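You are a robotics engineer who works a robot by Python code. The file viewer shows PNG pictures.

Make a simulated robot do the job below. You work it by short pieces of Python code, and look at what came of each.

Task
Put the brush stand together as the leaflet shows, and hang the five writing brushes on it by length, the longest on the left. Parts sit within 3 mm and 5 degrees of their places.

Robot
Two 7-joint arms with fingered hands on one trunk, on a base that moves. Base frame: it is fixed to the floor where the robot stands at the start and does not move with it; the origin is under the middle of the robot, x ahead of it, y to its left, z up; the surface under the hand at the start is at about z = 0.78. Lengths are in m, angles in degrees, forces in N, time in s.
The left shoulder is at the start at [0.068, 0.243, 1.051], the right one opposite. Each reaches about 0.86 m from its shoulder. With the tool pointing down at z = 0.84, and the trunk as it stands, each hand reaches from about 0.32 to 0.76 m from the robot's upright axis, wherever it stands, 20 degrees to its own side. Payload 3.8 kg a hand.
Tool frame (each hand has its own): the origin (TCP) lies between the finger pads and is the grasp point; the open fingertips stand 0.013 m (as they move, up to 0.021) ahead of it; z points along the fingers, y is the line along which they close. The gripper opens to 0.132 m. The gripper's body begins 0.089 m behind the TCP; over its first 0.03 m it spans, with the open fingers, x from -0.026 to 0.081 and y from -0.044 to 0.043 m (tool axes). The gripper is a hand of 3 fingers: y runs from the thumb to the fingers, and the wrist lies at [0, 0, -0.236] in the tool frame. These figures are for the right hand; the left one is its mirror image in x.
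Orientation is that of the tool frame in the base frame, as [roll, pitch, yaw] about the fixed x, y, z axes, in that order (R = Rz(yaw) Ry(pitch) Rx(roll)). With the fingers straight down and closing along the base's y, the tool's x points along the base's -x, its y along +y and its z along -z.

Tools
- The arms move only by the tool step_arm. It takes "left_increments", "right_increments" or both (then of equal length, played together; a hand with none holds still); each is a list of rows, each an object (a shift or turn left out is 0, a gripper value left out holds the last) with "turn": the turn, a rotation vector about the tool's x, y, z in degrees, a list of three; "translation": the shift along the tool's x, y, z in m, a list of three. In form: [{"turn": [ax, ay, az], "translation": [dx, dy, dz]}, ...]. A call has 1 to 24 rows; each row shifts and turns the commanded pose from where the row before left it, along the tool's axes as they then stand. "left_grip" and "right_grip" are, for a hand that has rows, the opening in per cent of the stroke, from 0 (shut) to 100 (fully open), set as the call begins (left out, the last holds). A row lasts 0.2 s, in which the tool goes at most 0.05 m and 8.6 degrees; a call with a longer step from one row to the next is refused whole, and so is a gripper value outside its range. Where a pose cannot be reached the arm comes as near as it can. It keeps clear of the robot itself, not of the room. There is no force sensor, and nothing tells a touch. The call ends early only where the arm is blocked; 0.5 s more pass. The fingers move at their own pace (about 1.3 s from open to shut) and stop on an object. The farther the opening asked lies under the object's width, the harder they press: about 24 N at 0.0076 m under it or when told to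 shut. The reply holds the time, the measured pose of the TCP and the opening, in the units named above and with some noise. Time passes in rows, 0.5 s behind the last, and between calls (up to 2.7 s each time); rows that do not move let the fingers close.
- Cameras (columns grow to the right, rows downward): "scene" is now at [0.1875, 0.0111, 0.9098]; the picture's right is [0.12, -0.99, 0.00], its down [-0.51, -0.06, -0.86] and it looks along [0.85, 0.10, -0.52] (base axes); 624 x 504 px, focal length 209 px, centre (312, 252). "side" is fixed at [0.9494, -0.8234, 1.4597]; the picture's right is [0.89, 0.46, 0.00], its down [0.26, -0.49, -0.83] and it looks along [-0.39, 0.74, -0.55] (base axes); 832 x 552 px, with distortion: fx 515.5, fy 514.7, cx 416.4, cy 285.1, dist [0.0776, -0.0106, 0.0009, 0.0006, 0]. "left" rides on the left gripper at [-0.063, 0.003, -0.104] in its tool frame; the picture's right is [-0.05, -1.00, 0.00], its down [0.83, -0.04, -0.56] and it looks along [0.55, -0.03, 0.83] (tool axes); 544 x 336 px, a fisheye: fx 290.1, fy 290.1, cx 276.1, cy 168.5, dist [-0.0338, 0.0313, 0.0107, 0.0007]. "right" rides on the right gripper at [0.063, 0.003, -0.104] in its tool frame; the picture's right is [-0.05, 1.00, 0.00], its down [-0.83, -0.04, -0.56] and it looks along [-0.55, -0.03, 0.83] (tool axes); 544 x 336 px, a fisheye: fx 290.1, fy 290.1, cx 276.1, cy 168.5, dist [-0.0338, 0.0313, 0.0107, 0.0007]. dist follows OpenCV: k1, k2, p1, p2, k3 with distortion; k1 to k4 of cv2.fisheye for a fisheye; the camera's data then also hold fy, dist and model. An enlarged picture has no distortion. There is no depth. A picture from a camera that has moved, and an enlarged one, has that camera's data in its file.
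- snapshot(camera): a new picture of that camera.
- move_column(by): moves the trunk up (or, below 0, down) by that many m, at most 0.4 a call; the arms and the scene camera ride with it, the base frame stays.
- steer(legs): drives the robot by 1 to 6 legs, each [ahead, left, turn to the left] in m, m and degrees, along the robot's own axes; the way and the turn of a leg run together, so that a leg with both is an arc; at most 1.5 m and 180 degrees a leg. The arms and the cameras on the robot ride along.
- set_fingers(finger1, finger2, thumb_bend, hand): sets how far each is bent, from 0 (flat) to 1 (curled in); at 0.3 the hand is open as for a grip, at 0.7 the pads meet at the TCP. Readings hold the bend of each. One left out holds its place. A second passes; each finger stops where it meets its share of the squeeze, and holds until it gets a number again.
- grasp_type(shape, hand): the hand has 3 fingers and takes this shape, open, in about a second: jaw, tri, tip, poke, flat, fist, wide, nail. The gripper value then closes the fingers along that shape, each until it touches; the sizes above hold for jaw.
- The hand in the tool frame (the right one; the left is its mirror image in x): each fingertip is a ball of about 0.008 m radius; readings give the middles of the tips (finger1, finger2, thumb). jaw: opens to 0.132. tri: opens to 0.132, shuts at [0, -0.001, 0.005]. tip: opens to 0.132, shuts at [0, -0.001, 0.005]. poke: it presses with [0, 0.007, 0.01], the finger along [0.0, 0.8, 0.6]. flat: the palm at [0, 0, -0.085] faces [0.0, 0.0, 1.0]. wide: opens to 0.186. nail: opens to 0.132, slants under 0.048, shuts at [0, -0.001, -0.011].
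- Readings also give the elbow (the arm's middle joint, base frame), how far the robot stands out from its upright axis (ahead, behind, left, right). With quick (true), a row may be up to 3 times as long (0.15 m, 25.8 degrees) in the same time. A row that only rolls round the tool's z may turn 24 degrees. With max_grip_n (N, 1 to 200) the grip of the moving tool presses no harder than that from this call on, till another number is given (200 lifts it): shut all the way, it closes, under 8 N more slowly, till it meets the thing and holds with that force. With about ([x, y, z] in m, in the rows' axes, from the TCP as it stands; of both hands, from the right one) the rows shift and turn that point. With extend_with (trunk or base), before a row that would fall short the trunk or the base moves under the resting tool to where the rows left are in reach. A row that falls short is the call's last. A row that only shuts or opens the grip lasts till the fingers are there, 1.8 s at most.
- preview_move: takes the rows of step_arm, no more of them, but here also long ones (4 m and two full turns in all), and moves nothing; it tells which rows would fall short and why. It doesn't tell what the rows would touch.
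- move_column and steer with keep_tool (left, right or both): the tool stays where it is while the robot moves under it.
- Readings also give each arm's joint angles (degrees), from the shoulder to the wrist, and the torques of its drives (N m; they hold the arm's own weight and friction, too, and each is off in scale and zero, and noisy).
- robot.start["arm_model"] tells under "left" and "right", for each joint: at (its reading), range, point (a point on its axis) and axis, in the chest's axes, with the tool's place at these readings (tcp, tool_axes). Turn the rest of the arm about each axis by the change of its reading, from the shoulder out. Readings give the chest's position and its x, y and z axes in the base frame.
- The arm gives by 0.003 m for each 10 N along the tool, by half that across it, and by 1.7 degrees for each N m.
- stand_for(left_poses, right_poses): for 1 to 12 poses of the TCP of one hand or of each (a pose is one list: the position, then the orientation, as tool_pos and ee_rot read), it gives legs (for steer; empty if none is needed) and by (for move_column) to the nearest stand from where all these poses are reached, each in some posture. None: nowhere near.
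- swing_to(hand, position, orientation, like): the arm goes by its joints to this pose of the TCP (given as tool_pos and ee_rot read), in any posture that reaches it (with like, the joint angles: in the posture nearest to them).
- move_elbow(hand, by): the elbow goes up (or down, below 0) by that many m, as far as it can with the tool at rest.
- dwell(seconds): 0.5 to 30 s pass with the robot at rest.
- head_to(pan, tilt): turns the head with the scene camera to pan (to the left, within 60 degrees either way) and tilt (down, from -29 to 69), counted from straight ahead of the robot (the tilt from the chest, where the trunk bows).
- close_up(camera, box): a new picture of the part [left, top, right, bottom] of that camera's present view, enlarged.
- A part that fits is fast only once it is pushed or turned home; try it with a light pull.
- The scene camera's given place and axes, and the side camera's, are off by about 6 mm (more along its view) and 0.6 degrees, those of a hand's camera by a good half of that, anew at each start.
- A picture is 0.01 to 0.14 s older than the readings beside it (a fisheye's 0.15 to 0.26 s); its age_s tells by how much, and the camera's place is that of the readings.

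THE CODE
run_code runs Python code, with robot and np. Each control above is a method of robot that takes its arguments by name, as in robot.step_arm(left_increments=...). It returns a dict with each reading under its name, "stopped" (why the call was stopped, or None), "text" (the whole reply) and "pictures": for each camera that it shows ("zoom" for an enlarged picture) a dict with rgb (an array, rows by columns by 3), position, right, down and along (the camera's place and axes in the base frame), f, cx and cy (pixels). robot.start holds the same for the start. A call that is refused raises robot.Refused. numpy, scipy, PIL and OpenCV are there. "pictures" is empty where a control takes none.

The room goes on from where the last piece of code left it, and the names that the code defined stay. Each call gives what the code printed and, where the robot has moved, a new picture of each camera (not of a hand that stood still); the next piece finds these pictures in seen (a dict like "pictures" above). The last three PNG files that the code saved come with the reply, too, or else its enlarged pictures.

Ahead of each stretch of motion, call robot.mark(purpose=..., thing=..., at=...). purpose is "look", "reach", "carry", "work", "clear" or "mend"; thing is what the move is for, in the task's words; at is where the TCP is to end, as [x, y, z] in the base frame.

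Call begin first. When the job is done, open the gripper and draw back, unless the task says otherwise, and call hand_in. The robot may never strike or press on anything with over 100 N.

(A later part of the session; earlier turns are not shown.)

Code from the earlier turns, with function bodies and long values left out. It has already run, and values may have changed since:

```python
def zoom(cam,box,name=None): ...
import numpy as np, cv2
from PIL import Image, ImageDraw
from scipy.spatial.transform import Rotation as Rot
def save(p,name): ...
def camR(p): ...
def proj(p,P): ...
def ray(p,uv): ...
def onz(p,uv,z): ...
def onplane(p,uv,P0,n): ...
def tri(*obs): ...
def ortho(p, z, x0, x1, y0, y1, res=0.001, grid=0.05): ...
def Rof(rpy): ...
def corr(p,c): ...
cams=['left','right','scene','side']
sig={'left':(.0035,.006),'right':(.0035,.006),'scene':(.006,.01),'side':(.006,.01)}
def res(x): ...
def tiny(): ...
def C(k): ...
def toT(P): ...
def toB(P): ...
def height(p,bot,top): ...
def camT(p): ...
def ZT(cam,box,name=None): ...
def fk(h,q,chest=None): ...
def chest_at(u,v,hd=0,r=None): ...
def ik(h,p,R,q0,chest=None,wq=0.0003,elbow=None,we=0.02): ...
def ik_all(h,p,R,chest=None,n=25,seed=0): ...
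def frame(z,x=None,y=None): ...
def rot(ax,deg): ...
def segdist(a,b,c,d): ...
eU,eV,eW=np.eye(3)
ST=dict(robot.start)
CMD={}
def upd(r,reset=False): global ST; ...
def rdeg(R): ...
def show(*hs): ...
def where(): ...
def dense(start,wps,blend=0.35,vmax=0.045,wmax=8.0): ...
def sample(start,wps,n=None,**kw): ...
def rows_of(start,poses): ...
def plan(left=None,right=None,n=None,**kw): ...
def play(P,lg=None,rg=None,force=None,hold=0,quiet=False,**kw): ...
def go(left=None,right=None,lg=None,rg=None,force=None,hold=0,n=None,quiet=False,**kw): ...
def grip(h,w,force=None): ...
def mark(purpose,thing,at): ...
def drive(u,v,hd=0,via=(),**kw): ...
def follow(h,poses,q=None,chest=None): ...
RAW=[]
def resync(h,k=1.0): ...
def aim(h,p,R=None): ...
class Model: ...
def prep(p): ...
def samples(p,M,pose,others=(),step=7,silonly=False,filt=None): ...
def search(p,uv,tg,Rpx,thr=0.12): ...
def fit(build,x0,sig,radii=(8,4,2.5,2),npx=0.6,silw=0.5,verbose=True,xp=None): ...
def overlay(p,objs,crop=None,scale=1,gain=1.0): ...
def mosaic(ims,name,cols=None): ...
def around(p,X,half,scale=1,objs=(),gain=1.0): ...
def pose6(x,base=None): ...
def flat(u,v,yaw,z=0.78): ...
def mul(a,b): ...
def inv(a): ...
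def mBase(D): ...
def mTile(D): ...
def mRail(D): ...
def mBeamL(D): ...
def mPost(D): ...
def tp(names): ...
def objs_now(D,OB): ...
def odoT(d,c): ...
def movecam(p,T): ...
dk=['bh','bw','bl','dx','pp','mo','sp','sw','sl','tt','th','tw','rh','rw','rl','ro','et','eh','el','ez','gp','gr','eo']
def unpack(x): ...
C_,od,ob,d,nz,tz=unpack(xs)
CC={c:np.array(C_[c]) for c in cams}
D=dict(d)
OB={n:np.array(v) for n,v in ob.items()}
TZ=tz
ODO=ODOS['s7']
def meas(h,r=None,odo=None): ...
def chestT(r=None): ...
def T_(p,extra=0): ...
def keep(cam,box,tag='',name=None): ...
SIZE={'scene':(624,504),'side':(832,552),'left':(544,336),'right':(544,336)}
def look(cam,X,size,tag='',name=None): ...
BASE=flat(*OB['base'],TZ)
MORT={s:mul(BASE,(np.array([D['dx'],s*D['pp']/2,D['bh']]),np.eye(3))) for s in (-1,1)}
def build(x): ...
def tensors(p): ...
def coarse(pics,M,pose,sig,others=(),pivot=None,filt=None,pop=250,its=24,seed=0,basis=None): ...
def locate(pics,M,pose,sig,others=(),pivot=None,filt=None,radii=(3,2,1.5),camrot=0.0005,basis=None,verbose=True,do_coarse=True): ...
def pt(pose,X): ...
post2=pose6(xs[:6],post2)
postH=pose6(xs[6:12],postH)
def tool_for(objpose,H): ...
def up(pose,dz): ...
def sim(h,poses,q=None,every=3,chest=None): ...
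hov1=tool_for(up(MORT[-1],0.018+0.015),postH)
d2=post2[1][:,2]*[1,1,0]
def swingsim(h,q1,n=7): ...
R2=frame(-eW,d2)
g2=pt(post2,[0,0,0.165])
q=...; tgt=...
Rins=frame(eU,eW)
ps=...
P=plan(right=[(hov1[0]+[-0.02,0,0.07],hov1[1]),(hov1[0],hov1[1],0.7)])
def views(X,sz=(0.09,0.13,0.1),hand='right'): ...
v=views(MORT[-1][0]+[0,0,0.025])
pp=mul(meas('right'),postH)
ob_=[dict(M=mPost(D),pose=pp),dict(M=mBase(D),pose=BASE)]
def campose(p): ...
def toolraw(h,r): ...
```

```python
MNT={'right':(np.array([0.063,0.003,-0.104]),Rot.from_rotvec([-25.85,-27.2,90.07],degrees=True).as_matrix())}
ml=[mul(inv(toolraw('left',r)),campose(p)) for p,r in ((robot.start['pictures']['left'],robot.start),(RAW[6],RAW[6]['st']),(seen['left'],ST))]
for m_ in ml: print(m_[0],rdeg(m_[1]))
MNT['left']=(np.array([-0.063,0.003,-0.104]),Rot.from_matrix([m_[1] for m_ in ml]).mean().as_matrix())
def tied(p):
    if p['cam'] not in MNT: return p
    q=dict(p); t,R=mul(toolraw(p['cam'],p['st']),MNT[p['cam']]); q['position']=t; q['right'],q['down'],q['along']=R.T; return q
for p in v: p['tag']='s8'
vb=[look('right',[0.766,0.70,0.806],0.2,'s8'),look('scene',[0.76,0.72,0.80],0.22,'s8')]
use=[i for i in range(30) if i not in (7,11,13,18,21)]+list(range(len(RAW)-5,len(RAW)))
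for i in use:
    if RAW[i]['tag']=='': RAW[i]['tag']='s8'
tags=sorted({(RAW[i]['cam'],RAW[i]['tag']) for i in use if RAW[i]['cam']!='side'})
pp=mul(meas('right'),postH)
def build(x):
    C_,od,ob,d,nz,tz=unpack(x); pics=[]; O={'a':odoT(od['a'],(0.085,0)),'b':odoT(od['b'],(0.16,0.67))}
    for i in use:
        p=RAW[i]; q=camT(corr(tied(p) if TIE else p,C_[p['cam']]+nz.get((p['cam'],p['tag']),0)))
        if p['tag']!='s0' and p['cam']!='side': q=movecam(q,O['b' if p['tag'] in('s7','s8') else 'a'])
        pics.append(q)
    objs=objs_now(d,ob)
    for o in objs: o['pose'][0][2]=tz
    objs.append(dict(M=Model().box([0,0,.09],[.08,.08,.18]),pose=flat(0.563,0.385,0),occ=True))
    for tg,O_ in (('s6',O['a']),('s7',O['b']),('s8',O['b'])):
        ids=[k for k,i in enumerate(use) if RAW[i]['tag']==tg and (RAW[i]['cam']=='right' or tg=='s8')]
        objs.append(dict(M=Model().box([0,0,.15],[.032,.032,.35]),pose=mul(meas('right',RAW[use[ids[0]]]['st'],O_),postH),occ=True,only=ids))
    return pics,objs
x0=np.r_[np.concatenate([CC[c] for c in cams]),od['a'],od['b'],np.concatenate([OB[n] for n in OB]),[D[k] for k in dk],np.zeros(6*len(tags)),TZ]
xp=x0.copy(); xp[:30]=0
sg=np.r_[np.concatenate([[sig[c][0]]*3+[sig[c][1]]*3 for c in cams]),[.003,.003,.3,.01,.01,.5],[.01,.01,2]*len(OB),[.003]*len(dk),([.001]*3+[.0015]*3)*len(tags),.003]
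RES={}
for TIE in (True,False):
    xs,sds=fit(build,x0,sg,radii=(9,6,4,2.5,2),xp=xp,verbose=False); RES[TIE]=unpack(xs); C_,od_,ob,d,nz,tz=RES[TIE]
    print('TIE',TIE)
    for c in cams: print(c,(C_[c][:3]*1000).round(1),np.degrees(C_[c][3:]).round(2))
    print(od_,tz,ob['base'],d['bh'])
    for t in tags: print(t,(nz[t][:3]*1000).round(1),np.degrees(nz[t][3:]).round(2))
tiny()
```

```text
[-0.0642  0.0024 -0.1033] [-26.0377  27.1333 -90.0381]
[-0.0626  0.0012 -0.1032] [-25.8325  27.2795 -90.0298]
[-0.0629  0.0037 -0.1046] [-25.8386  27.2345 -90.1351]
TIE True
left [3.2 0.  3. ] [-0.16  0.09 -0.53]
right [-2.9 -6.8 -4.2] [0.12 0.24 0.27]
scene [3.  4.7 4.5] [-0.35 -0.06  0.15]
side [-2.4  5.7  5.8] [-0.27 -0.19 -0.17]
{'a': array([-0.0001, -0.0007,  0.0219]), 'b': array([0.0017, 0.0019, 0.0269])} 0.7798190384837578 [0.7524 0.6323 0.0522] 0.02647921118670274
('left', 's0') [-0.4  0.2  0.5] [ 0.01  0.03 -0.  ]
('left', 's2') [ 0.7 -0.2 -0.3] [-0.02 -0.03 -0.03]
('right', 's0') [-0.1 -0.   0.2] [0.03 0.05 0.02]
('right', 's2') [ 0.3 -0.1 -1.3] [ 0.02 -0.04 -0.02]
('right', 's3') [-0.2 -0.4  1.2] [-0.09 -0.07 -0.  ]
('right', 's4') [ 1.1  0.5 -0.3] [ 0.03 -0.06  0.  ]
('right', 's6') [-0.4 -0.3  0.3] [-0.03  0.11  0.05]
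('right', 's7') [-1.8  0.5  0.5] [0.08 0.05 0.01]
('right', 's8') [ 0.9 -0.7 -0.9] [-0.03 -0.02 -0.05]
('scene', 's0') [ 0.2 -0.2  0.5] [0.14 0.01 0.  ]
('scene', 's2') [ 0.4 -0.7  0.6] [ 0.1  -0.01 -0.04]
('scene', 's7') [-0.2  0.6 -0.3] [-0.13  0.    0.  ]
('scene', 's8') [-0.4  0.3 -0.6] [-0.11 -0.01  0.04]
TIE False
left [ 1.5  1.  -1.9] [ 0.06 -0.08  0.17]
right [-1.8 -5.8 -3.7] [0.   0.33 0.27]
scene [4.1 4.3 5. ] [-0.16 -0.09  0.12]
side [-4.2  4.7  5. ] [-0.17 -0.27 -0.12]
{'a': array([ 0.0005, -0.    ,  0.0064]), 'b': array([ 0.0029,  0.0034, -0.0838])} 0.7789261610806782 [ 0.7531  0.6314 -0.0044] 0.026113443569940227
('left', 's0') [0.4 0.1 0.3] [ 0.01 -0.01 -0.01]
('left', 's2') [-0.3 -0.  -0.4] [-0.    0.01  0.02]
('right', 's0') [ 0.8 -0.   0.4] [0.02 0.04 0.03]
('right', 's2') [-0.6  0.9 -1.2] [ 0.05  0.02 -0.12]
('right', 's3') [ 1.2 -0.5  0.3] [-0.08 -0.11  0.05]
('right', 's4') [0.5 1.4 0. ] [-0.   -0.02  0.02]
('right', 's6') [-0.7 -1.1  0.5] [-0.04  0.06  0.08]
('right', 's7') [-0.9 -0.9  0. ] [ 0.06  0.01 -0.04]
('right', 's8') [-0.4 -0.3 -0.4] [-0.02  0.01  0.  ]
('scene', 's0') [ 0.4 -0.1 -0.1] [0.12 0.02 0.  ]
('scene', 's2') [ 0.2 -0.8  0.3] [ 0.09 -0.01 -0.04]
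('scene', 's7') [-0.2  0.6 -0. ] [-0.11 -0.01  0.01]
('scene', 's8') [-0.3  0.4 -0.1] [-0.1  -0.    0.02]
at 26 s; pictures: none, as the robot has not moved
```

```python
def blend(p):
    if p['cam'] not in MNT: return p
    a=campose(p); b=campose(tied(p)); q=dict(p); R=Rot.from_matrix([a[1],b[1]]).mean().as_matrix()
    q['position']=(a[0]+b[0])/2; q['right'],q['down'],q['along']=R.T; return q
def T_(p,extra=0):
    q=camT(corr(blend(p),CC[p['cam']]+extra))
    return q if p['cam']=='side' else movecam(q,p['odo'])
def build(x):
    C_,od,ob,d,nz,tz=unpack(x); pics=[]; O={'a':odoT(od['a'],(0.085,0)),'b':odoT(od['b'],(0.16,0.67))}
    for i in use:
        p=RAW[i]; q=camT(corr(blend(p),C_[p['cam']]+nz.get((p['cam'],p['tag']),0)))
        if p['tag']!='s0' and p['cam']!='side': q=movecam(q,O['b' if p['tag'] in('s7','s8') else 'a'])
        pics.append(q)
    objs=objs_now(d,ob)
    for o in objs: o['pose'][0][2]=tz
    objs.append(dict(M=Model().box([0,0,.09],[.08,.08,.18]),pose=flat(0.563,0.385,0),occ=True))
    for tg,O_ in (('s6',O['a']),('s7',O['b']),('s8',O['b'])):
        ids=[k for k,i in enumerate(use) if RAW[i]['tag']==tg and (RAW[i]['cam']=='right' or tg=='s8')]
        objs.append(dict(M=Model().box([0,0,.15],[.032,.032,.35]),pose=mul(meas('right',RAW[use[ids[0]]]['st'],O_),postH),occ=True,only=ids))
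    return pics,objs
xs,sds=fit(build,x0,sg,radii=(9,6,4,2.5,2),xp=xp,verbose=False); C_,od,ob,d,nz,tz=unpack(xs)
CC={c:np.array(C_[c]) for c in cams}; D=dict(d); OB={n:np.array(v_) for n,v_ in ob.items()}; TZ=tz
for c in cams: print(c,(C_[c][:3]*1000).round(1),np.degrees(C_[c][3:]).round(2))
old=ODO; ODO=odoT(od['b'],(0.16,0.67))
for h in CMD: CMD[h]=mul(ODO,mul(inv(old),CMD[h]))
for p in RAW:
    if p['odo'] is old: p['odo']=ODO
BASE=flat(*OB['base'],TZ); ZB=TZ+D['bh']
MORT={s:mul(BASE,(np.array([D['dx'],s*D['pp']/2,D['bh']]),np.eye(3))) for s in (-1,1)}; print(MORT[-1][0],MORT[1][0],TZ,OB)
lib6=r'''
CSIG={'scene':(.0007,.002),'side':(.0007,.001),'left':(.0012,.002),'right':(.0012,.002)}
def register(raw,fixed,occ=(),radii=(12,7,4,2.5,2),verbose=False):
    """cameras corrected so that the fixed objects match"""
    pics=[T_(p) for p in raw]; keys=[(p['cam'],p['st']['clock']) for p in raw]; ks=sorted(set(keys))
    def build(x): return [corr(p,x[6*ks.index(k):6*ks.index(k)+6]) for p,k in zip(pics,keys)],[o if isinstance(o,dict) else dict(M=o[0],pose=o[1]) for o in fixed]+[dict(M=m,pose=q,occ=True) for m,q in occ]
    x,_=fit(build,np.zeros(6*len(ks)),np.concatenate([[CSIG[k[0]][0]]*3+[CSIG[k[0]][1]]*3 for k in ks]),radii=radii,verbose=verbose)
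    if verbose:
        for i,k in enumerate(ks): print(' ',k[0],(x[6*i:6*i+3]*1000).round(1),np.degrees(x[6*i+3:6*i+6]).round(2))
    return build(x)[0]
def fat(M,g=0.004):
    N=Model()
    for c,h in M.B: N.box(c,2*h+2*g)
    for a,b,r in M.C: N.box((a+b)/2,np.abs(b-a)+2*r+2*g)
    return N
def diff(pose,target,at=(0,0,0),label=''):
    d=target[1].T@(pt(pose,at)-pt(target,at)); a=target[1].T@rdeg(pose[1]@target[1].T)
    print(label,'off mm',(d*1000).round(2),'deg',a.round(2)); return d,a
def corrected(h,pose,target):
    """commanded tool pose that takes the held thing from pose to target"""
    return mul(mul(target,inv(pose)),CMD[h])
'''
open('lib6.py','w').write(lib6); exec(lib6)
v2=v+vb+[look('scene',[0.766,0.48,1.06],0.2),look('side',[0.766,0.48,1.0],0.42),look('right',[0.766,0.48,0.95],0.12)]
pp=mul(meas('right'),postH); pp=(pp[0]+[0,-0.002,0],pp[1])
pics=register(v2,[(mBase(D),BASE)],[(fat(mPost(D)),pp)],verbose=True)
p1=locate(pics,mPost(D),pp,[.002,.002,.002,.01,.01,.03],pivot=[0,0,.05],camrot=0.0001)
diff(p1,MORT[-1],(0,0,-D['tl']))
ob_=[dict(M=mPost(D),pose=p1),dict(M=mBase(D),pose=BASE)]
mosaic([around(p,MORT[-1][0]+[0,0,0.018],(90,80),2,ob_,1.5) for p in pics[:3]],'a.png')
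```

```text
left [ 1.9  0.7 -2.1] [ 0.08 -0.09  0.13]
right [-2.2 -5.8 -3.8] [0.02 0.33 0.24]
scene [3.8 3.7 4.8] [-0.18 -0.11  0.11]
side [-4.1  4.2  5.6] [-0.18 -0.27 -0.14]
[0.7664 0.48   0.806 ] [0.7664 0.7814 0.806 ] 0.7797520561329552 {'green': array([0.3846, 0.1803, 8.3018]), 'yellow': array([  0.5011,   0.2455, -19.8803]), 'pink': array([ 0.7576,  0.3598, 73.9856]), 'blue': array([ 0.504 ,  0.0528, 32.231 ]), 'base': array([0.7528, 0.6307, 0.0053]), 'rail': array([ 0.6479,  0.1512, -1.4435]), 'beam': array([ 0.6939, -0.0123, -0.5236])}
Traceback (most recent call last):
  File "code25", line 19, in look
    p=robot.snapshot(camera=cam)['pictures'][cam]; p['cam']=cam; p['odo']=ODO; q=T_(p); X=np.array(X,float)
                                                                                 ~~^^^
  File "code37", line 7, in T_
    q=camT(corr(blend(p),CC[p['cam']]+extra))
                ~~~~~^^^
  File "code37", line 4, in blend
    a=campose(p); b=campose(tied(p)); q=dict(p); R=Rot.from_matrix([a[1],b[1]]).mean().as_matrix()
                            ~~~~^^^
  File "code36", line 7, in tied
    q=dict(p); t,R=mul(toolraw(p['cam'],p['st']),MNT[p['cam']]); q['position']=t; q['right'],q['down'],q['along']=R.T; return q
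                                        ~^^^^^^
KeyError: 'st'
at 26 s; pictures: 100_zoom.png, 102_zoom.png
```

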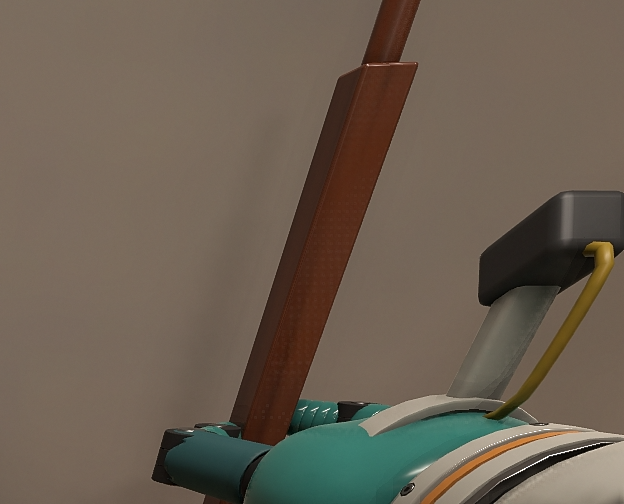

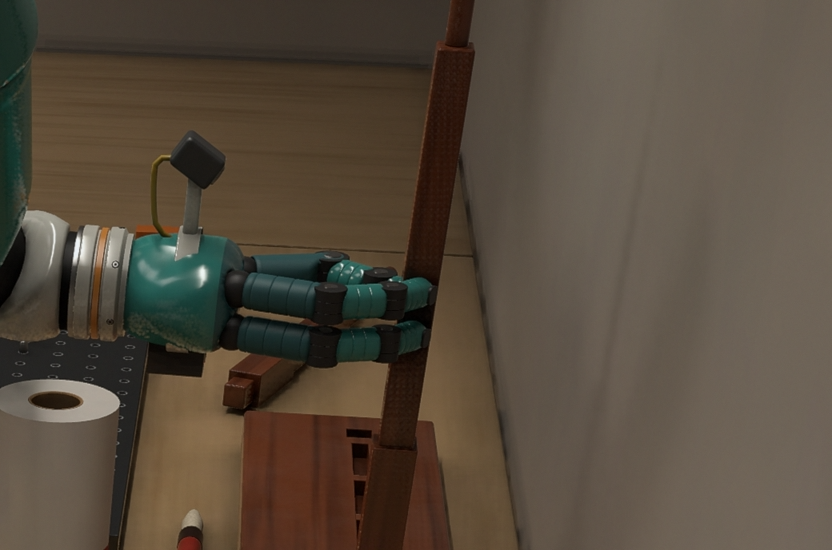

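```python
def look(cam,X,size,tag='',name=None):
    p=robot.snapshot(camera=cam)['pictures'][cam]; p['cam']=cam; p['odo']=ODO; p['st']=ST; q=T_(p); X=np.array(X,float)
    W_,H=SIZE[cam]; d=X-q['position']; dist=np.linalg.norm(d); d/=dist; a=np.cross(q['down'],d); a/=np.linalg.norm(a); b=np.cross(d,a)
    asp=1.0 if cam in('left','right') else H/W_
    uv=proj(q,[X+a*size/2,X-a*size/2,X+b*size/2*asp,X-b*size/2*asp]); c=proj(q,X); w=max(np.ptp(uv[:,0]),np.ptp(uv[:,1])/asp,W_/6.2)
    box=np.array([c[0]-w/2,c[1]-w*asp/2,c[0]+w/2,c[1]+w*asp/2])
    for i,m in ((0,W_),(1,H)):
        if box[i+2]-box[i]>m: box[i],box[i+2]=0,m
        if box[i]<0: box[i+2]-=box[i]; box[i]=0
        if box[i+2]>m: box[i]-=box[i+2]-m; box[i+2]=m
    p=keep(cam,box.round(),tag,name); tiny(); return p
v2=v+vb+RAW[-2:]+[look('right',[0.766,0.48,0.95],0.12)]
pp=mul(meas('right'),postH); pp=(pp[0]+[0,-0.002,0],pp[1])
pics=register(v2,[(mBase(D),BASE)],[(fat(mPost(D)),pp)],verbose=True)
p1=locate(pics,mPost(D),pp,[.002,.002,.002,.01,.01,.03],pivot=[0,0,.05],camrot=0.0001)
diff(p1,MORT[-1],(0,0,-D['tl']))
ob_=[dict(M=mPost(D),pose=p1),dict(M=mBase(D),pose=BASE)]
mosaic([around(p,MORT[-1][0]+[0,0,0.018],(90,80),2,ob_,1.5) for p in pics[:3]],'a.png')
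```

```text
p0 0:190/0.34 | p1 0:170/0.30 | p2 0:98/0.21 | p3 0:152/0.15 | p4 0:287/0.30 | p6 0:75/0.21 | p7 0:113/0.29
  right [-0.1 -0.1 -0.6] [-0.06 -0.   -0.01]
  scene [-0.2  0.5 -0.2] [-0.11 -0.    0.04]
  side [0.1 0.  0.1] [-0.  0. -0.]
p0 0:167/1.18 | p1 0:101/0.25 | p2 0:179/0.49 | p5 0:166/0.33 | p6 0:160/0.26 | p7 0:174/0.55
  sd mm [0.09 0.05 0.12] deg [0.02 0.04 0.27]
 off mm [-1.35 -1.05 29.95] deg [ 0.27  0.85 -3.52]
at 26 s; pictures: a.png
```

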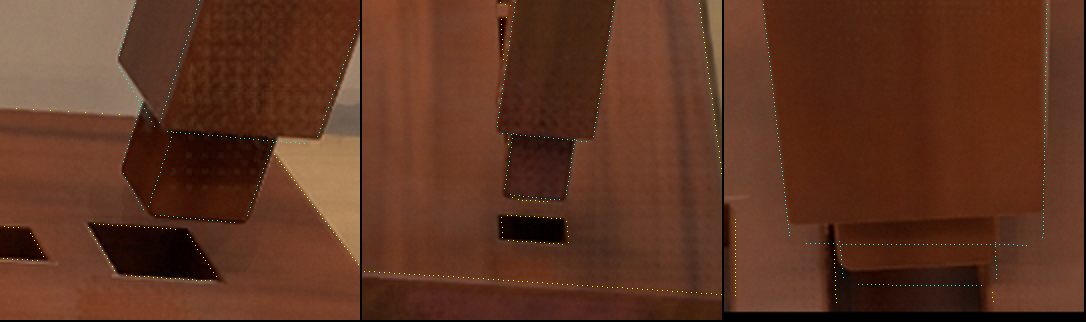

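```python
src=open('lib4.py').read()
src=src.replace("def __init__(s): s.E=[]; s.B=[]; s.C=[]","def __init__(s): s.E=[]; s.B=[]; s.C=[]; s.bev={}")
src=src.replace("def box(s,c,size,bottom=True):","def box(s,c,size,bottom=True,bev=0):").replace("e=np.eye(3); s.E.append(","e=np.eye(3); s.bev[len(s.E)]=bev; s.E.append(")
a=src.index("        A=[e[0] for e in s.E]; B="); b=src.index("        for a,b,r in s.C:\n            ax=")
src=src[:a]+'''        A=[];B=[];vis=[];sil=[]
        if s.E:
            if not hasattr(s,'arr') or len(s.arr[0])!=len(s.E): s.arr=[np.array([e[k] for e in s.E],float) for k in range(4)]+[np.array([s.bev.get(i,0) for i in range(len(s.E))])]
            a,b,n1,n2,bv=s.arr; d=o-(a+b)/2; d=d/np.linalg.norm(d,axis=1,keepdims=True); c1=(d*n1).sum(1); c2=(d*n2).sum(1); f1=c1>0.03; f2=c2>0.03
            same=(n1*n2).sum(1)>0.99; m=n1*np.abs(c2)[:,None]+n2*np.abs(c1)[:,None]; m=np.where((f1&f2)[:,None],n1+n2,m); m=m/np.maximum(np.linalg.norm(m,axis=1,keepdims=True),1e-9)
            sh=(m-n1-n2)*bv[:,None]; A=list(a+sh); B=list(b+sh); vis=list(f1|f2); sil=list((f1!=f2)|same)
'''+src[b:]
src=src.replace("if M.C: A,B,_,_=M.edges","if True: A,B,_,_=M.edges").replace("def hidden(s,X,o,eps=0.0004):","def hidden(s,X,o,eps=0.0008):")
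open('lib4.py','w').write(src); exec(src)
D.update(b1=.001,b2=.0005,b3=.0012,uw=.0185)
def mPost(D):
    return Model().box([0,0,-D['tl']/2+.002],[D['te'],D['te'],D['tl']+.004],bev=D['b1']).box([0,0,D['ll']/2],[D['lw'],D['lw'],D['ll']],bev=D['b2']).box([0,0,(D['ll']+D['ul'])/2-.002],[D['uw'],D['uw'],D['ul']-D['ll']+.004],bev=D['b3']).cyl([0,0,D['ul']],[0,0,D['pl']-.002],D['pr']).circ([0,0,D['pl']-.0005],D['pr']-.0005,eW,side=True)
pk=['tl','te','ll','lw','ul','uw','pl','pr','b1','b2','b3']
pi=(p1[0]+[0.001,0,0.0005],rot(eW,2.8)@p1[1]); keys=[p['cam'] for p in v2]; ks=sorted(set(keys))
def build(x):
    d=dict(D); d.update(zip(pk,x[6:17]))
    return [corr(p,x[17+6*ks.index(k):23+6*ks.index(k)]) for p,k in zip(pics,keys)],[dict(M=mPost(d),pose=pose6(x[:6],pi)),dict(M=mBase(D),pose=BASE)]
xs,sds=fit(build,np.r_[np.zeros(6),[D[k] for k in pk],np.zeros(18)],np.r_[[.002]*3+[.01,.01,.02],[.001]*8,[.0004]*3,([.001]*3+[.002]*3)*3],radii=(8,6,4,3,2,2))
D.update(zip(pk,xs[6:17])); print({k:round(D[k]*1000,1) for k in pk}); print((xs[17:].reshape(3,6)*[1e3,1e3,1e3,57,57,57]).round(2))
pc_,ob_=build(xs); p1=ob_[0]['pose']; diff(p1,MORT[-1]); diff(p1,(MORT[-1][0]+[0,0,D['tl']],MORT[-1][1]),(0,0,-D['tl']))
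mosaic([around(p,MORT[-1][0]+[0,0,0.018],(90,80),2,ob_,1.5) for p in pc_[:3]],'a.png')
```

```text
p0 0:159/0.47 1:202/0.38 | p1 0:137/0.33 1:187/0.33 | p2 0:204/0.44 1:103/0.22 | p3 1:152/0.21 | p4 1:287/0.30 | p5 0:171/0.09 | p6 0:225/0.24 1:86/0.32 | p7 0:174/0.27 1:111/0.27
{'tl': np.float64(15.3), 'te': np.float64(15.4), 'll': np.float64(74.5), 'lw': np.float64(23.6), 'ul': np.float64(283.1), 'uw': np.float64(18.8), 'pl': np.float64(325.5), 'pr': np.float64(5.9), 'b1': np.float64(1.1), 'b2': np.float64(0.2), 'b3': np.float64(1.0)}
[[ 0.26  0.77 -0.3  -0.16  0.03 -0.03]
 [-0.35  0.58  0.53 -0.07 -0.02  0.03]
 [ 0.55 -0.02 -0.13 -0.01  0.03 -0.05]]
 off mm [-1.37 -0.83 30.76] deg [ 0.29  0.91 -1.01]
 off mm [-1.61 -0.75 15.44] deg [ 0.29  0.91 -1.01]
at 26 s; pictures: a.png
```

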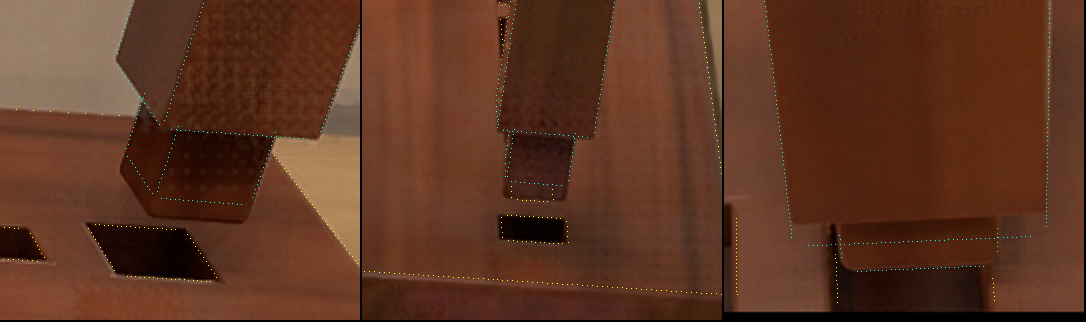

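```python
mosaic([overlay(pc_[2],ob_,[0,200,544,544],1,1.5),overlay(pc_[3],ob_,[0,200,544,544],1,1.5)],'a.png')
print(pc_[2]['f'],pc_[2]['cx'],pc_[2]['cy'],pc_[3]['f'],pc_[3]['cx'],pc_[3]['cy'])
```

```text
1079.4 234.4 -182.5 429.5 700.6 67.4
at 26 s; pictures: a.png
```

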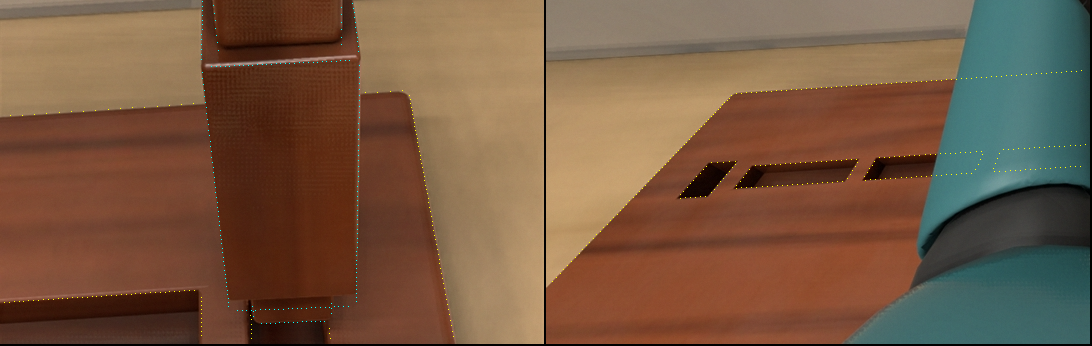

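```python
def uncrop(p,X,half,scale,xy,off=0):
    uv=proj(p,X); hw=half if np.ndim(half) else (half,half); o=np.array([int(uv[0]-hw[0]),int(uv[1]-hw[1])])
    return o+(np.array(xy,float)-[off,0]+0.5)/scale-0.5
X=MORT[-1][0]+[0,0,0.018]; u_=lambda i,xy:(pc_[i],uncrop(pc_[i],X,(90,80),2,xy,362*i))
for nm,o_ in (('FR s+r',[u_(0,(321,137)),u_(2,(1042,212))]),('FR s+side',[u_(0,(321,137)),u_(1,(499,133))]),('FL s+r',[u_(0,(163,129)),u_(2,(792,224))]),('tenon FR',[u_(0,(248,222)),u_(2,(998,265))]),('tenon FL',[u_(0,(152,217)),u_(2,(843,271))]),('tenon FR side',[u_(0,(248,222)),u_(1,(505,199))])):
    Xx,e=tri(*o_); print(nm,((Xx-MORT[-1][0])*1000).round(1),e)
v3=[look('right',MORT[-1][0]+[0,0,0.02],0.05),look('side',MORT[-1][0]+[0,0,0.02],0.05),look('scene',MORT[-1][0]+[0,0,0.02],0.05)]
mosaic([around(T_(p),X,(50,45),4,[],1.8) for p in v3[1:2]]+[around(T_(v3[0]),X,(180,180),1,[],1.5)],'a.png')
```

```text
FR s+r [-11.8 -12.9  30.9] [0.7, 0.7]
FR s+side [-12.6 -13.4  30.7] [0.3, 0.3]
FL s+r [-11.1  10.7  30.3] [0.6, 0.6]
tenon FR [-7.9 -8.9 12. ] [0.5, 0.5]
tenon FL [-7.7  6.4 11.9] [0.8, 0.8]
tenon FR side [-8.6 -9.3 11.7] [0.4, 0.4]
at 26 s; pictures: a.png
```

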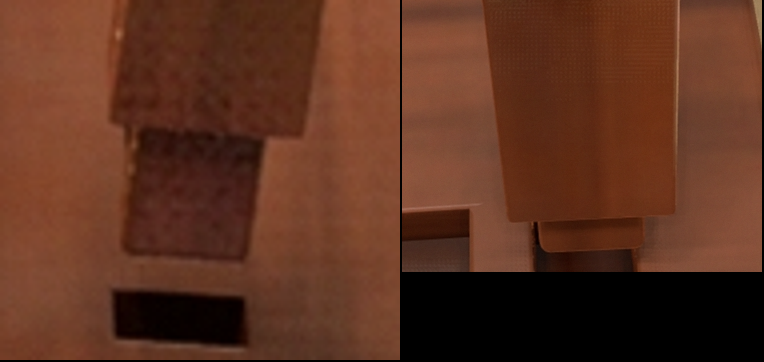

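```python
D.update(tl=.0187,te=.0153,ll=.073,lw=.0238,ul=.2835,uw=.0186,pl=.3255,pr=.0057)
Rp=p1[1]; tip=MORT[-1][0]+np.array([-0.0006,-0.0011,0.012]); p1=(tip+Rp[:,2]*D['tl'],Rp)
postH=mul(inv(meas('right')),p1)
go(right=[corrected('right',p1,up(MORT[-1],D['tl']+0.003))],n=3)
v=views(MORT[-1][0]+[0,0,0.01],(0.05,0.05,0.06))
X=MORT[-1][0]+[0,0,0.008]
mosaic([around(T_(v[0]),X,(90,70),2.5,[],1.8),around(T_(v[1]),X,(40,35),5,[],1.8),around(T_(v[2]),X,(150,150),1.17,[],1.5)],'a.png')
```

```text
right p [0.7601 0.4819 0.9793] err mm [1.4 0.9 0.4] deg [ 0.08 -0.05  0.01] w 0.0156 q [  97   49 -124  113  -17  -91 -132] elb [0.49 0.29 1.2 ]
at 27 s; pictures: scene, right, side, a.png
```

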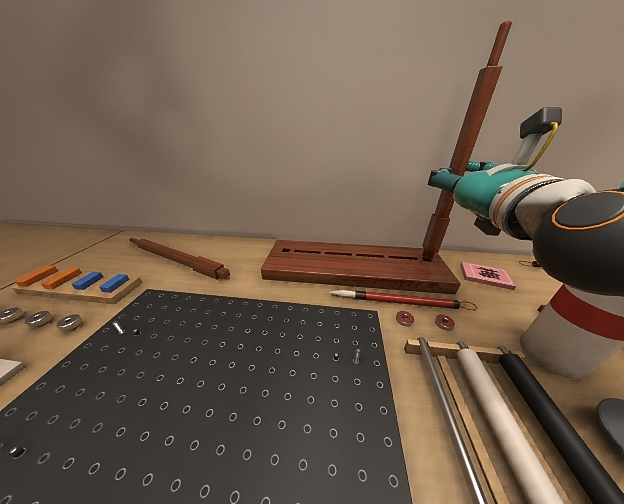

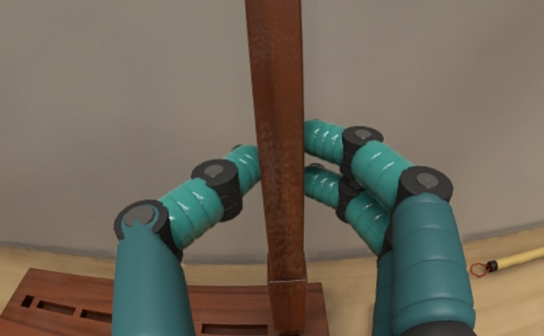

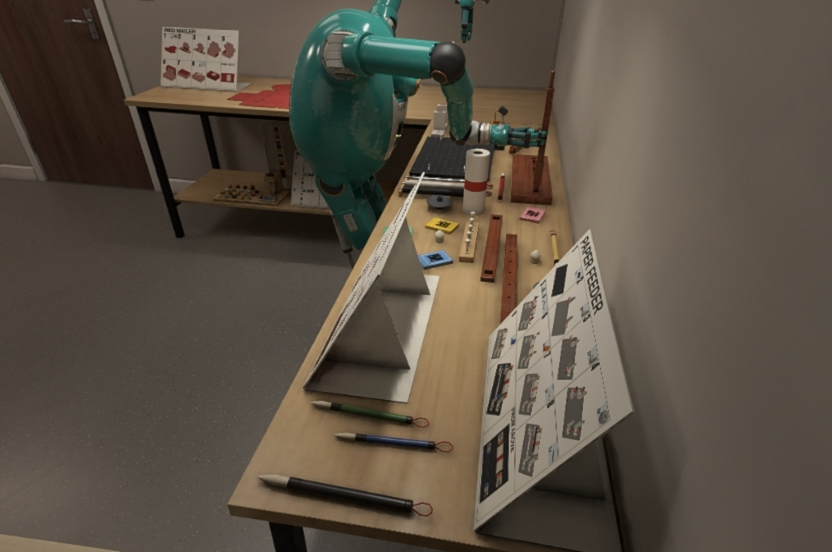

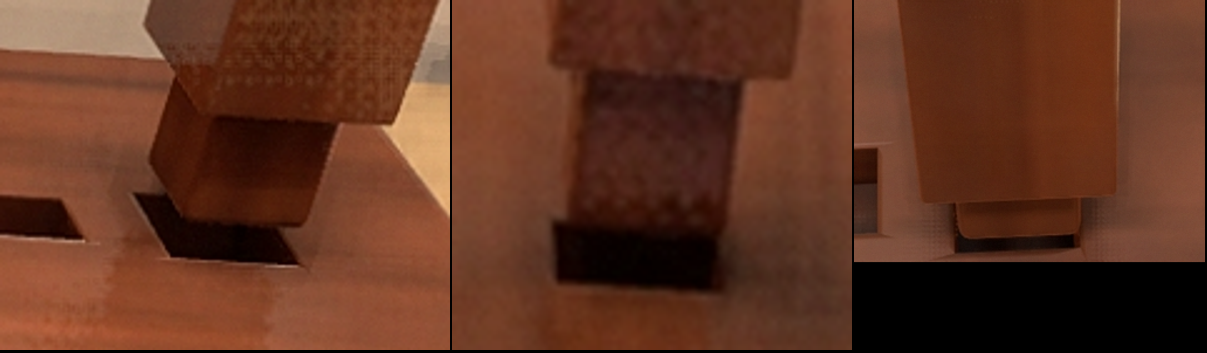

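```python
def nudge(h,d,n=3,**kw):
    p,R=CMD[h]; return go(**{h:[(p+np.array(d,float),R)]},n=n,**kw)
def err(h): return (meas(h)[0]-CMD[h][0])*1000
mark('work','post',meas('right')[0]-[0,0,0.025])
e0=err('right'); tq0=np.array(ST['right_joint torques']); z0=meas('right')[0][2]
nudge('right',[0,0,-0.014],4); print(np.array(ST['right_joint torques'])-tq0)
if abs(err('right')[2]-e0[2])<2.0:
    nudge('right',[0,0,-0.014],4); print(np.array(ST['right_joint torques'])-tq0)
print('down',z0-meas('right')[0][2])
v=views(MORT[-1][0]+[0,0,0.01],(0.05,0.05,0.06))
mosaic([around(T_(v[0]),X,(90,70),2,[],1.8),around(T_(v[1]),X,(40,35),4,[],1.8)],'a.png')
```

```text
right p [0.7613 0.4813 0.9653] err mm [2.6 0.3 0.4] deg [ 0.1   0.05 -0.09] w 0.0156 q [  95   48 -124  111  -18  -91 -131] elb [0.49 0.3  1.19]
[ 0.38 -1.05  0.29  0.07  0.17 -0.06 -0.05]
right p [0.7603 0.4818 0.9561] err mm [1.6 0.8 5.2] deg [ 0.13 -0.45 -0.19] w 0.0154 q [  94   47 -124  110  -19  -92 -130] elb [0.49 0.3  1.18]
[-3.07 -2.47 -1.77  1.08  1.11  1.14  0.  ]
down 0.0232
at 30 s; pictures: scene, right, side, a.png
```

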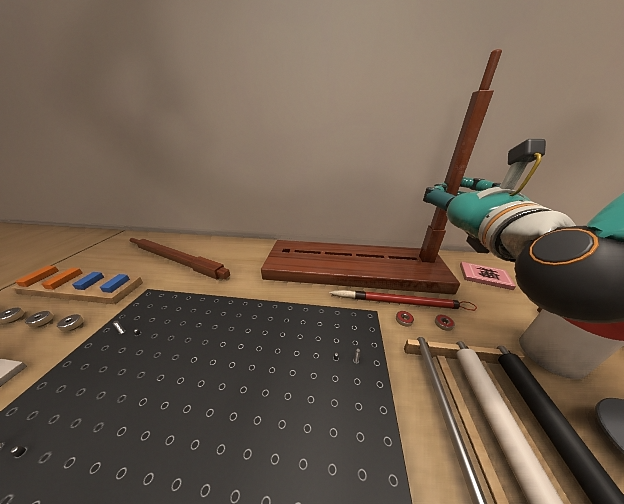

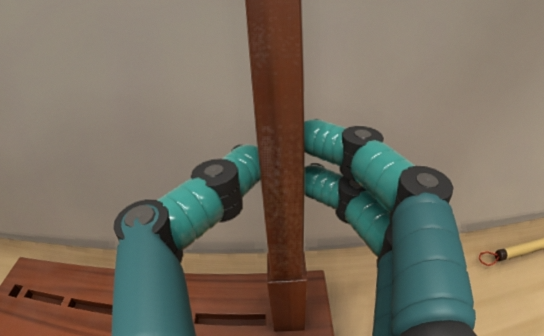

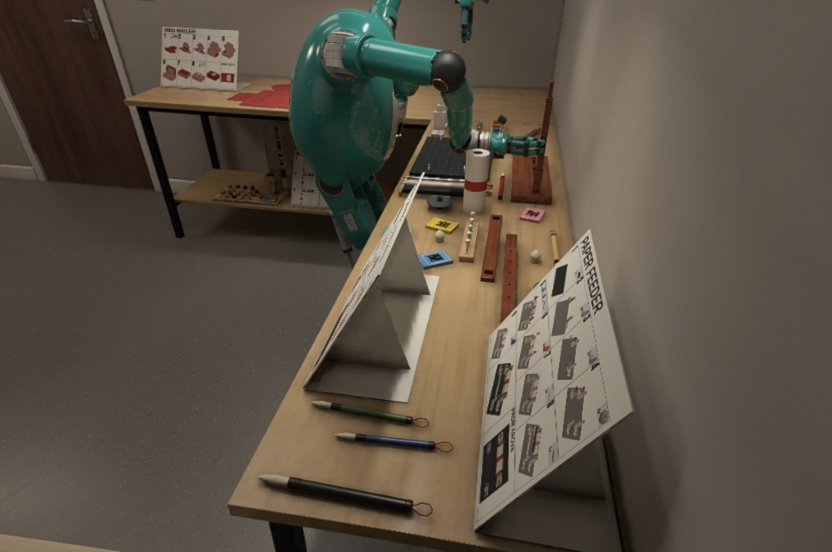

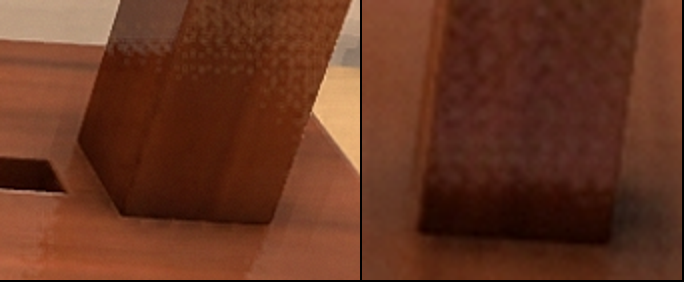

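```python
def jac(h,q=None):
    q=np.array(ST[h+'_joint angles'] if q is None else q,float); t,R,_=fk(h,q); J=np.zeros((6,7))
    for i in range(7):
        dq=np.zeros(7); dq[i]=0.1; t2,R2,_=fk(h,q+dq); J[:3,i]=(t2-t)/np.radians(0.1); J[3:,i]=Rot.from_matrix(R2@R.T).as_rotvec()/np.radians(0.1)
    return J
def tq(h): return np.array(ST[h+'_joint torques'])
def force(h,t0):
    """force that the hand puts on things, from the change of the torques"""
    w=1/np.array([.6,.6,.4,.4,.12,.12,.1]); J=jac(h); return np.linalg.lstsq(J[:3].T*w[:,None],(tq(h)-t0)*w,rcond=None)[0].round(1)
print(force('right',tq0))
nudge('right',[0,0,-0.004],2); print(force('right',tq0))
nudge('right',[0,0,0.012],3); print(force('right',tq0))
v=views(MORT[-1][0]+[0,0,0.01],(0.05,0.05,0.06),None)
mosaic([around(T_(v[0]),X,(90,70),2,[],1.8),around(T_(v[1]),X,(40,35),4,[],1.8)],'a.png')
```

```text
[-0.5  0.2 -6.5]
right p [0.7605 0.4812 0.9556] err mm [1.9 0.2 8.7] deg [ 0.22 -0.94  0.01] w 0.0154 q [  93   47 -124  109  -19  -92 -130] elb [0.49 0.3  1.19]
[ -1.2  -1.  -15. ]
right p [0.7599 0.4803 0.9583] err mm [ 1.3 -0.6 -0.6] deg [ 0.1  -0.05 -0.19] w 0.0154 q [  94   48 -124  111  -18  -91 -131] elb [0.49 0.29 1.19]
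[-0.5  0.  -0. ]
at 31 s; pictures: scene, right, side, a.png
```

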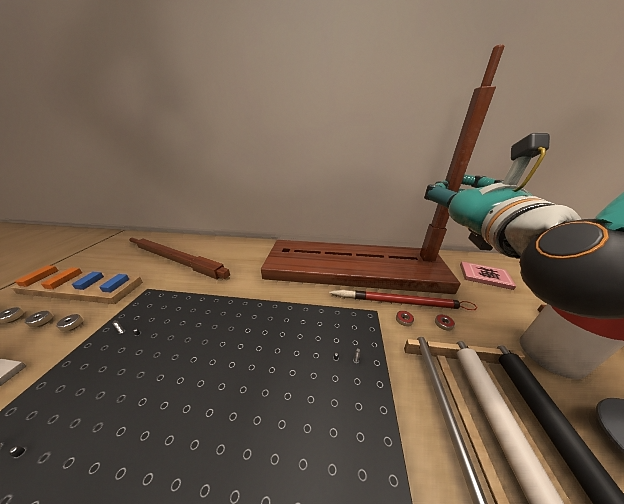

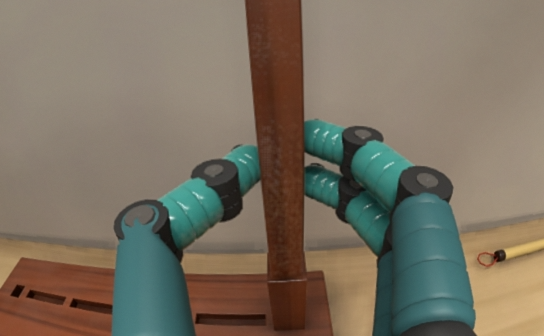

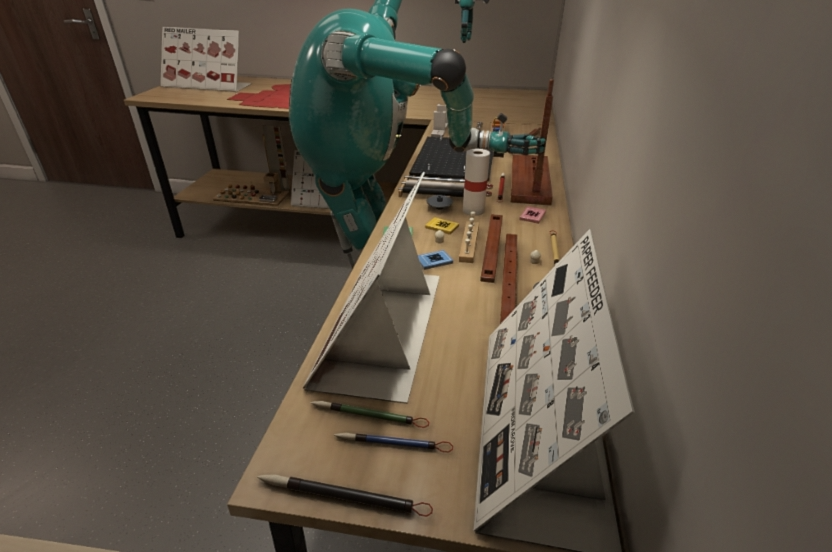

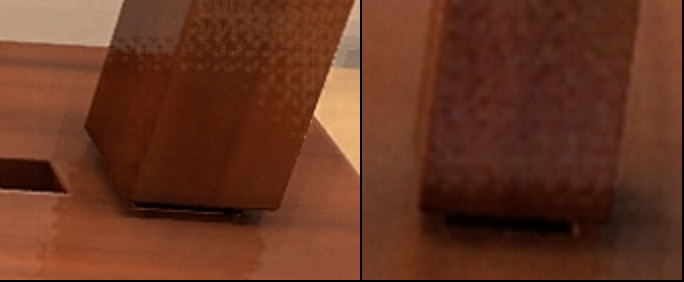

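```python
lib7=r'''
def hand_spheres(h,w):
    k=w/0.132; S=[]
    ch=[(w/2+0.008,0.005,0.009),(0.024+0.049*k**0.9,-0.018-0.007*k,0.0125),(0.043+0.025*k**0.8,-0.045-0.007*k,0.014),(0.025,-0.088,0.013)]
    for x,sg in ((0.012,1),(-0.012,1),(0,-1)):
        for a,b in zip(ch[:-1],ch[1:]):
            for s in (0,0.5): S.append((x*(1 if a[1]>-0.03 else 1.2),sg*(a[0]+(b[0]-a[0])*s),a[1]+(b[1]-a[1])*s,a[2]))
    for y in (-0.017,0.017): S+=[(0,y,-0.108,0.028),(0,y*0.7,-0.13,0.029)]
    S+=[(0,0,-0.16,0.031),(0,0,-0.2,0.034),(0,0,-0.236,0.038)]; sx=1 if h=='right' else -1
    S+=[(sx*0.066,0.01,-0.108,0.019),(sx*0.066,-0.01,-0.108,0.019),(sx*0.04,0,-0.118,0.012),(sx*0.055,0,-0.135,0.008)]
    return np.array(S)
OBS={}
def obst(name,c,size,R=np.eye(3)): OBS[name]=(np.array(c,float),np.array(size,float)/2,R)
def clear_of(X,r,skip=()):
    out={}
    for n,(c,hh,R) in OBS.items():
        if n in skip: continue
        q=np.abs((X-c)@R)-hh; d=np.linalg.norm(np.maximum(q,0),axis=1)+np.minimum(q.max(1),0)-r; out[n]=d.min()
    return out
def body(h,pose,w,J=None,held=None):
    S=hand_spheres(h,w); X=S[:,:3]@pose[1].T+pose[0]; r=S[:,3]
    if held is not None: X=np.r_[X,held[:,:3]@pose[1].T+pose[0]]; r=np.r_[r,held[:,3]]
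    if J is not None:
        s=np.linspace(0,1,9)[:,None]; X=np.r_[X,J[2]+(J[1]-J[2])*s,J[1]+(J[0]-J[1])*s[:5]]; r=np.r_[r,0.037+0.012*s[:,0],[0.048]*5]
    return X,r
def check(P,w={},held={},skip=(),lim=0.03,q0={},chest=None,start={}):
    Bd={}; qs={}
    for h,ps in P.items():
        fl=follow(h,ps,q0.get(h),chest); best={}; Bd[h]=[]; ww=w.get(h,ST[h+'_gripper_width'])
        for i,(pose,(q,e,a,J)) in enumerate(zip(ps,fl)):
            X,r=body(h,pose,ww,J,held.get(h)); Bd[h].append((X,r))
            for n,d in clear_of(X,r,skip).items():
                if d<best.get(n,(9,))[0]: best[n]=(d,i)
        Q=np.array([f[0] for f in fl]); qs[h]=Q[-1]
        print(h,len(ps),'rows; ik err',round(max(f[1] for f in fl)*1000,1),'q end',Q[-1].round(),'J5',Q[:,4].min().round(),Q[:,4].max().round(),'J6',Q[:,5].min().round(),Q[:,5].max().round(),'J7',Q[:,6].min().round(),Q[:,6].max().round(),{n:(int(d*1000),i) for n,(d,i) in best.items() if d<lim})
    for h in ('left','right'):
        if h not in Bd:
            t,R,J=fk(h,ST[h+'_joint angles']); Bd[h]=[body(h,meas(h),ST[h+'_gripper_width'],J,held.get(h))]*len(next(iter(Bd.values())))
    d=[(np.linalg.norm(a[0][:,None]-b[0][None],axis=2)-a[1][:,None]-b[1][None]).min() for a,b in zip(Bd['left'],Bd['right'])]
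    if min(d)<0.05: print('  arms apart',int(min(d)*1000),int(np.argmin(d)))
    return qs
def held_line(H,a,b,r,n=12):
    X=np.linspace(a,b,n)@H[1].T+H[0]; return np.c_[X,np.full(n,r)]
'''
open('lib7.py','w').write(lib7); exec(lib7)
obst('wall',[0.965,0.3,1.2],[0.2,3,2]); obst('table',[0.585,0.3,0.76],[0.55,1.95,0.04])
obst('roll',[0.563,0.385,0.869],[0.062,0.08,0.178]); obst('roll2',[0.563,0.385,0.869],[0.08,0.062,0.178])
obst('base',BASE[0]+[0,0,0.013],[0.125,0.368,0.026]); obst('post1',MORT[-1][0]+[0,0,0.163],[0.02,0.02,0.326])
obst('leaf1',[0.412,-0.23,0.914],[0.006,0.42,0.303],rot(eV,29.8)); obst('leaf2',[0.735,-0.445,0.914],[0.006,0.42,0.303],rot(eV,29.8))
obst('brackets',[0.41,1.17,0.82],[0.16,0.18,0.09]); obst('plate',[0.47,0.73,0.80],[0.29,0.56,0.045]); obst('pegs',[0.584,0.16,0.81],[0.036,0.2,0.058])
nudge('right',[0,0,-0.0042],2)
mark('clear','post',[0.68,0.47,1.02])
grip('right',0.05)
OB['pink'][2]-=180
def tilepose(n): return flat(*OB[n],TZ)
def tile_grasp(n,cam_top,dz=0.0):
    t=tilepose(n); x=t[1][:,0]*(1 if cam_top else -1); p=pt(t,[-0.012,0,0.0128+dz]); return p,frame(-eW,x)
gp=tile_grasp('pink',True); p,R=CMD['right']
wp=[(p+[-0.05,0,0.01],R),(p+[-0.09,-0.02,0.09],R),([0.72,0.37,1.0],gp[1]),up(gp,0.08)]
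P=plan(right=wp); check(P,{'right':0.08})
v=views(MORT[-1][0]+[0,0,0.01],(0.05,0.05,0.06),None)
mosaic([around(T_(v[0]),X,(90,70),1.5,[],1.8),around(T_(v[1]),X,(40,35),3,[],1.8),overlay(T_(look('scene',tilepose('pink')[0],0.12)),[],None,0.42)],'a.png')
```

```text
right p [0.7593 0.4796 0.9559] err mm [ 0.7 -1.4  1.2] deg [ 0.11 -0.15 -0.19] w 0.0154 q [  94   47 -124  110  -18  -92 -131] elb [0.49 0.3  1.18]
right p [0.7596 0.4788 0.9554] err mm [ 1.  -2.2  0.7] deg [ 0.1  -0.05 -0.19] w 0.0498 q [  94   47 -124  110  -19  -92 -131] elb [0.49 0.3  1.18]
right 22 rows; ik err 0.0 q end [  85.   51.  -80.   59.   94.  -78. -139.] J5 -20.0 96.0 J6 -103.0 -78.0 J7 -139.0 -123.0 {'roll': (15, 1), 'roll2': (20, 0), 'post1': (24, 12)}
at 34 s; pictures: scene, right, side, a.png
```

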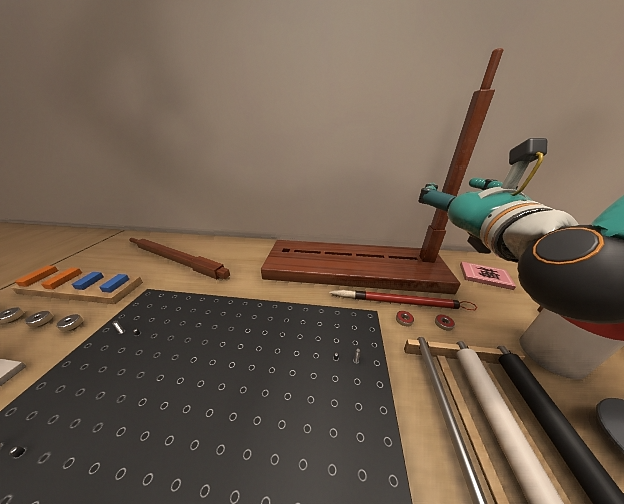

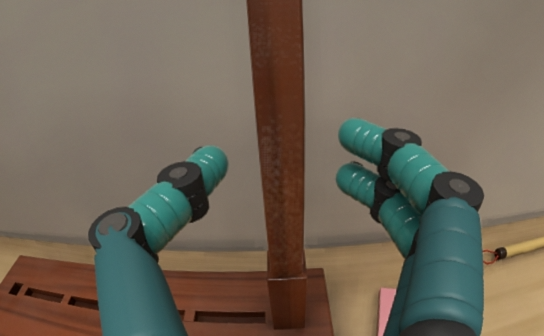

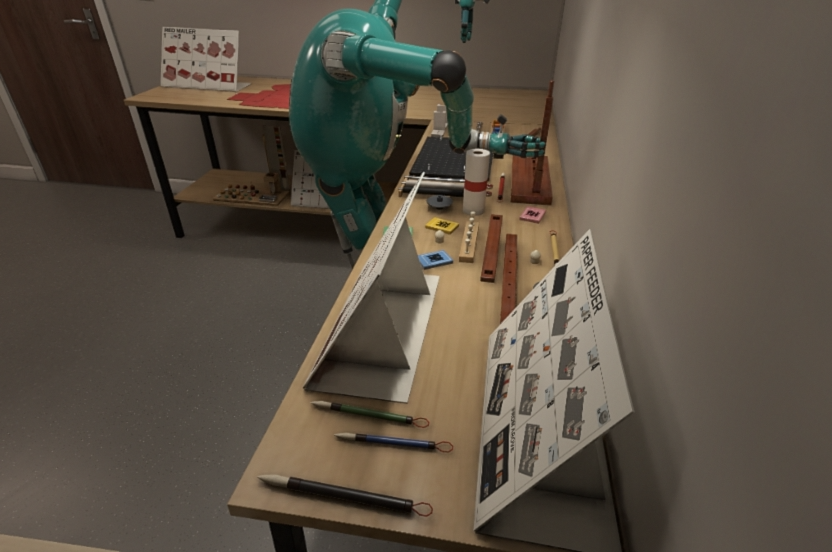

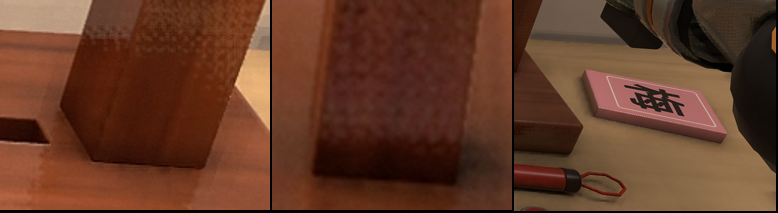

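```python
Ph=meas('right'); a=T_(look('side',pt(Ph,[0,0,-0.1]),0.3)); b_=T_(look('scene',pt(Ph,[0,0,-0.1]),0.2))
def drawS(p,X,r,crop=None):
    I=Image.fromarray(np.clip(p['rgb']*1.4,0,255).astype(np.uint8)); d=ImageDraw.Draw(I)
    for x,rr in zip(X,r):
        uv=proj(p,x); k=rr*p['f']/((x-p['position'])@p['along']); d.ellipse([uv[0]-k,uv[1]-k,uv[0]+k,uv[1]+k],outline='yellow')
    return I.crop(crop) if crop else I
X_,r_=body('right',Ph,0.05)
mosaic([drawS(a,X_,r_,(100,80,700,450)),Image.fromarray(b_['rgb']).crop((100,130,560,500))],'a.png')
print(proj(a,[pt(Ph,[x,0,z]) for x in (-0.03,-0.05) for z in (-0.1,-0.14)])-[100,80]); print(proj(b_,[pt(Ph,[x,0,z]) for x in (-0.03,-0.05) for z in (-0.1,-0.14)])-[100-602,130])
```

```text
[[312.2931 254.0215]
 [230.0766 249.4774]
 [308.8062 293.6552]
 [227.1729 288.9804]]
[[786.9512 182.9353]
 [837.2766 223.9161]
 [769.8898 220.5965]
 [816.0643 264.7528]]
at 34 s; pictures: a.png
```

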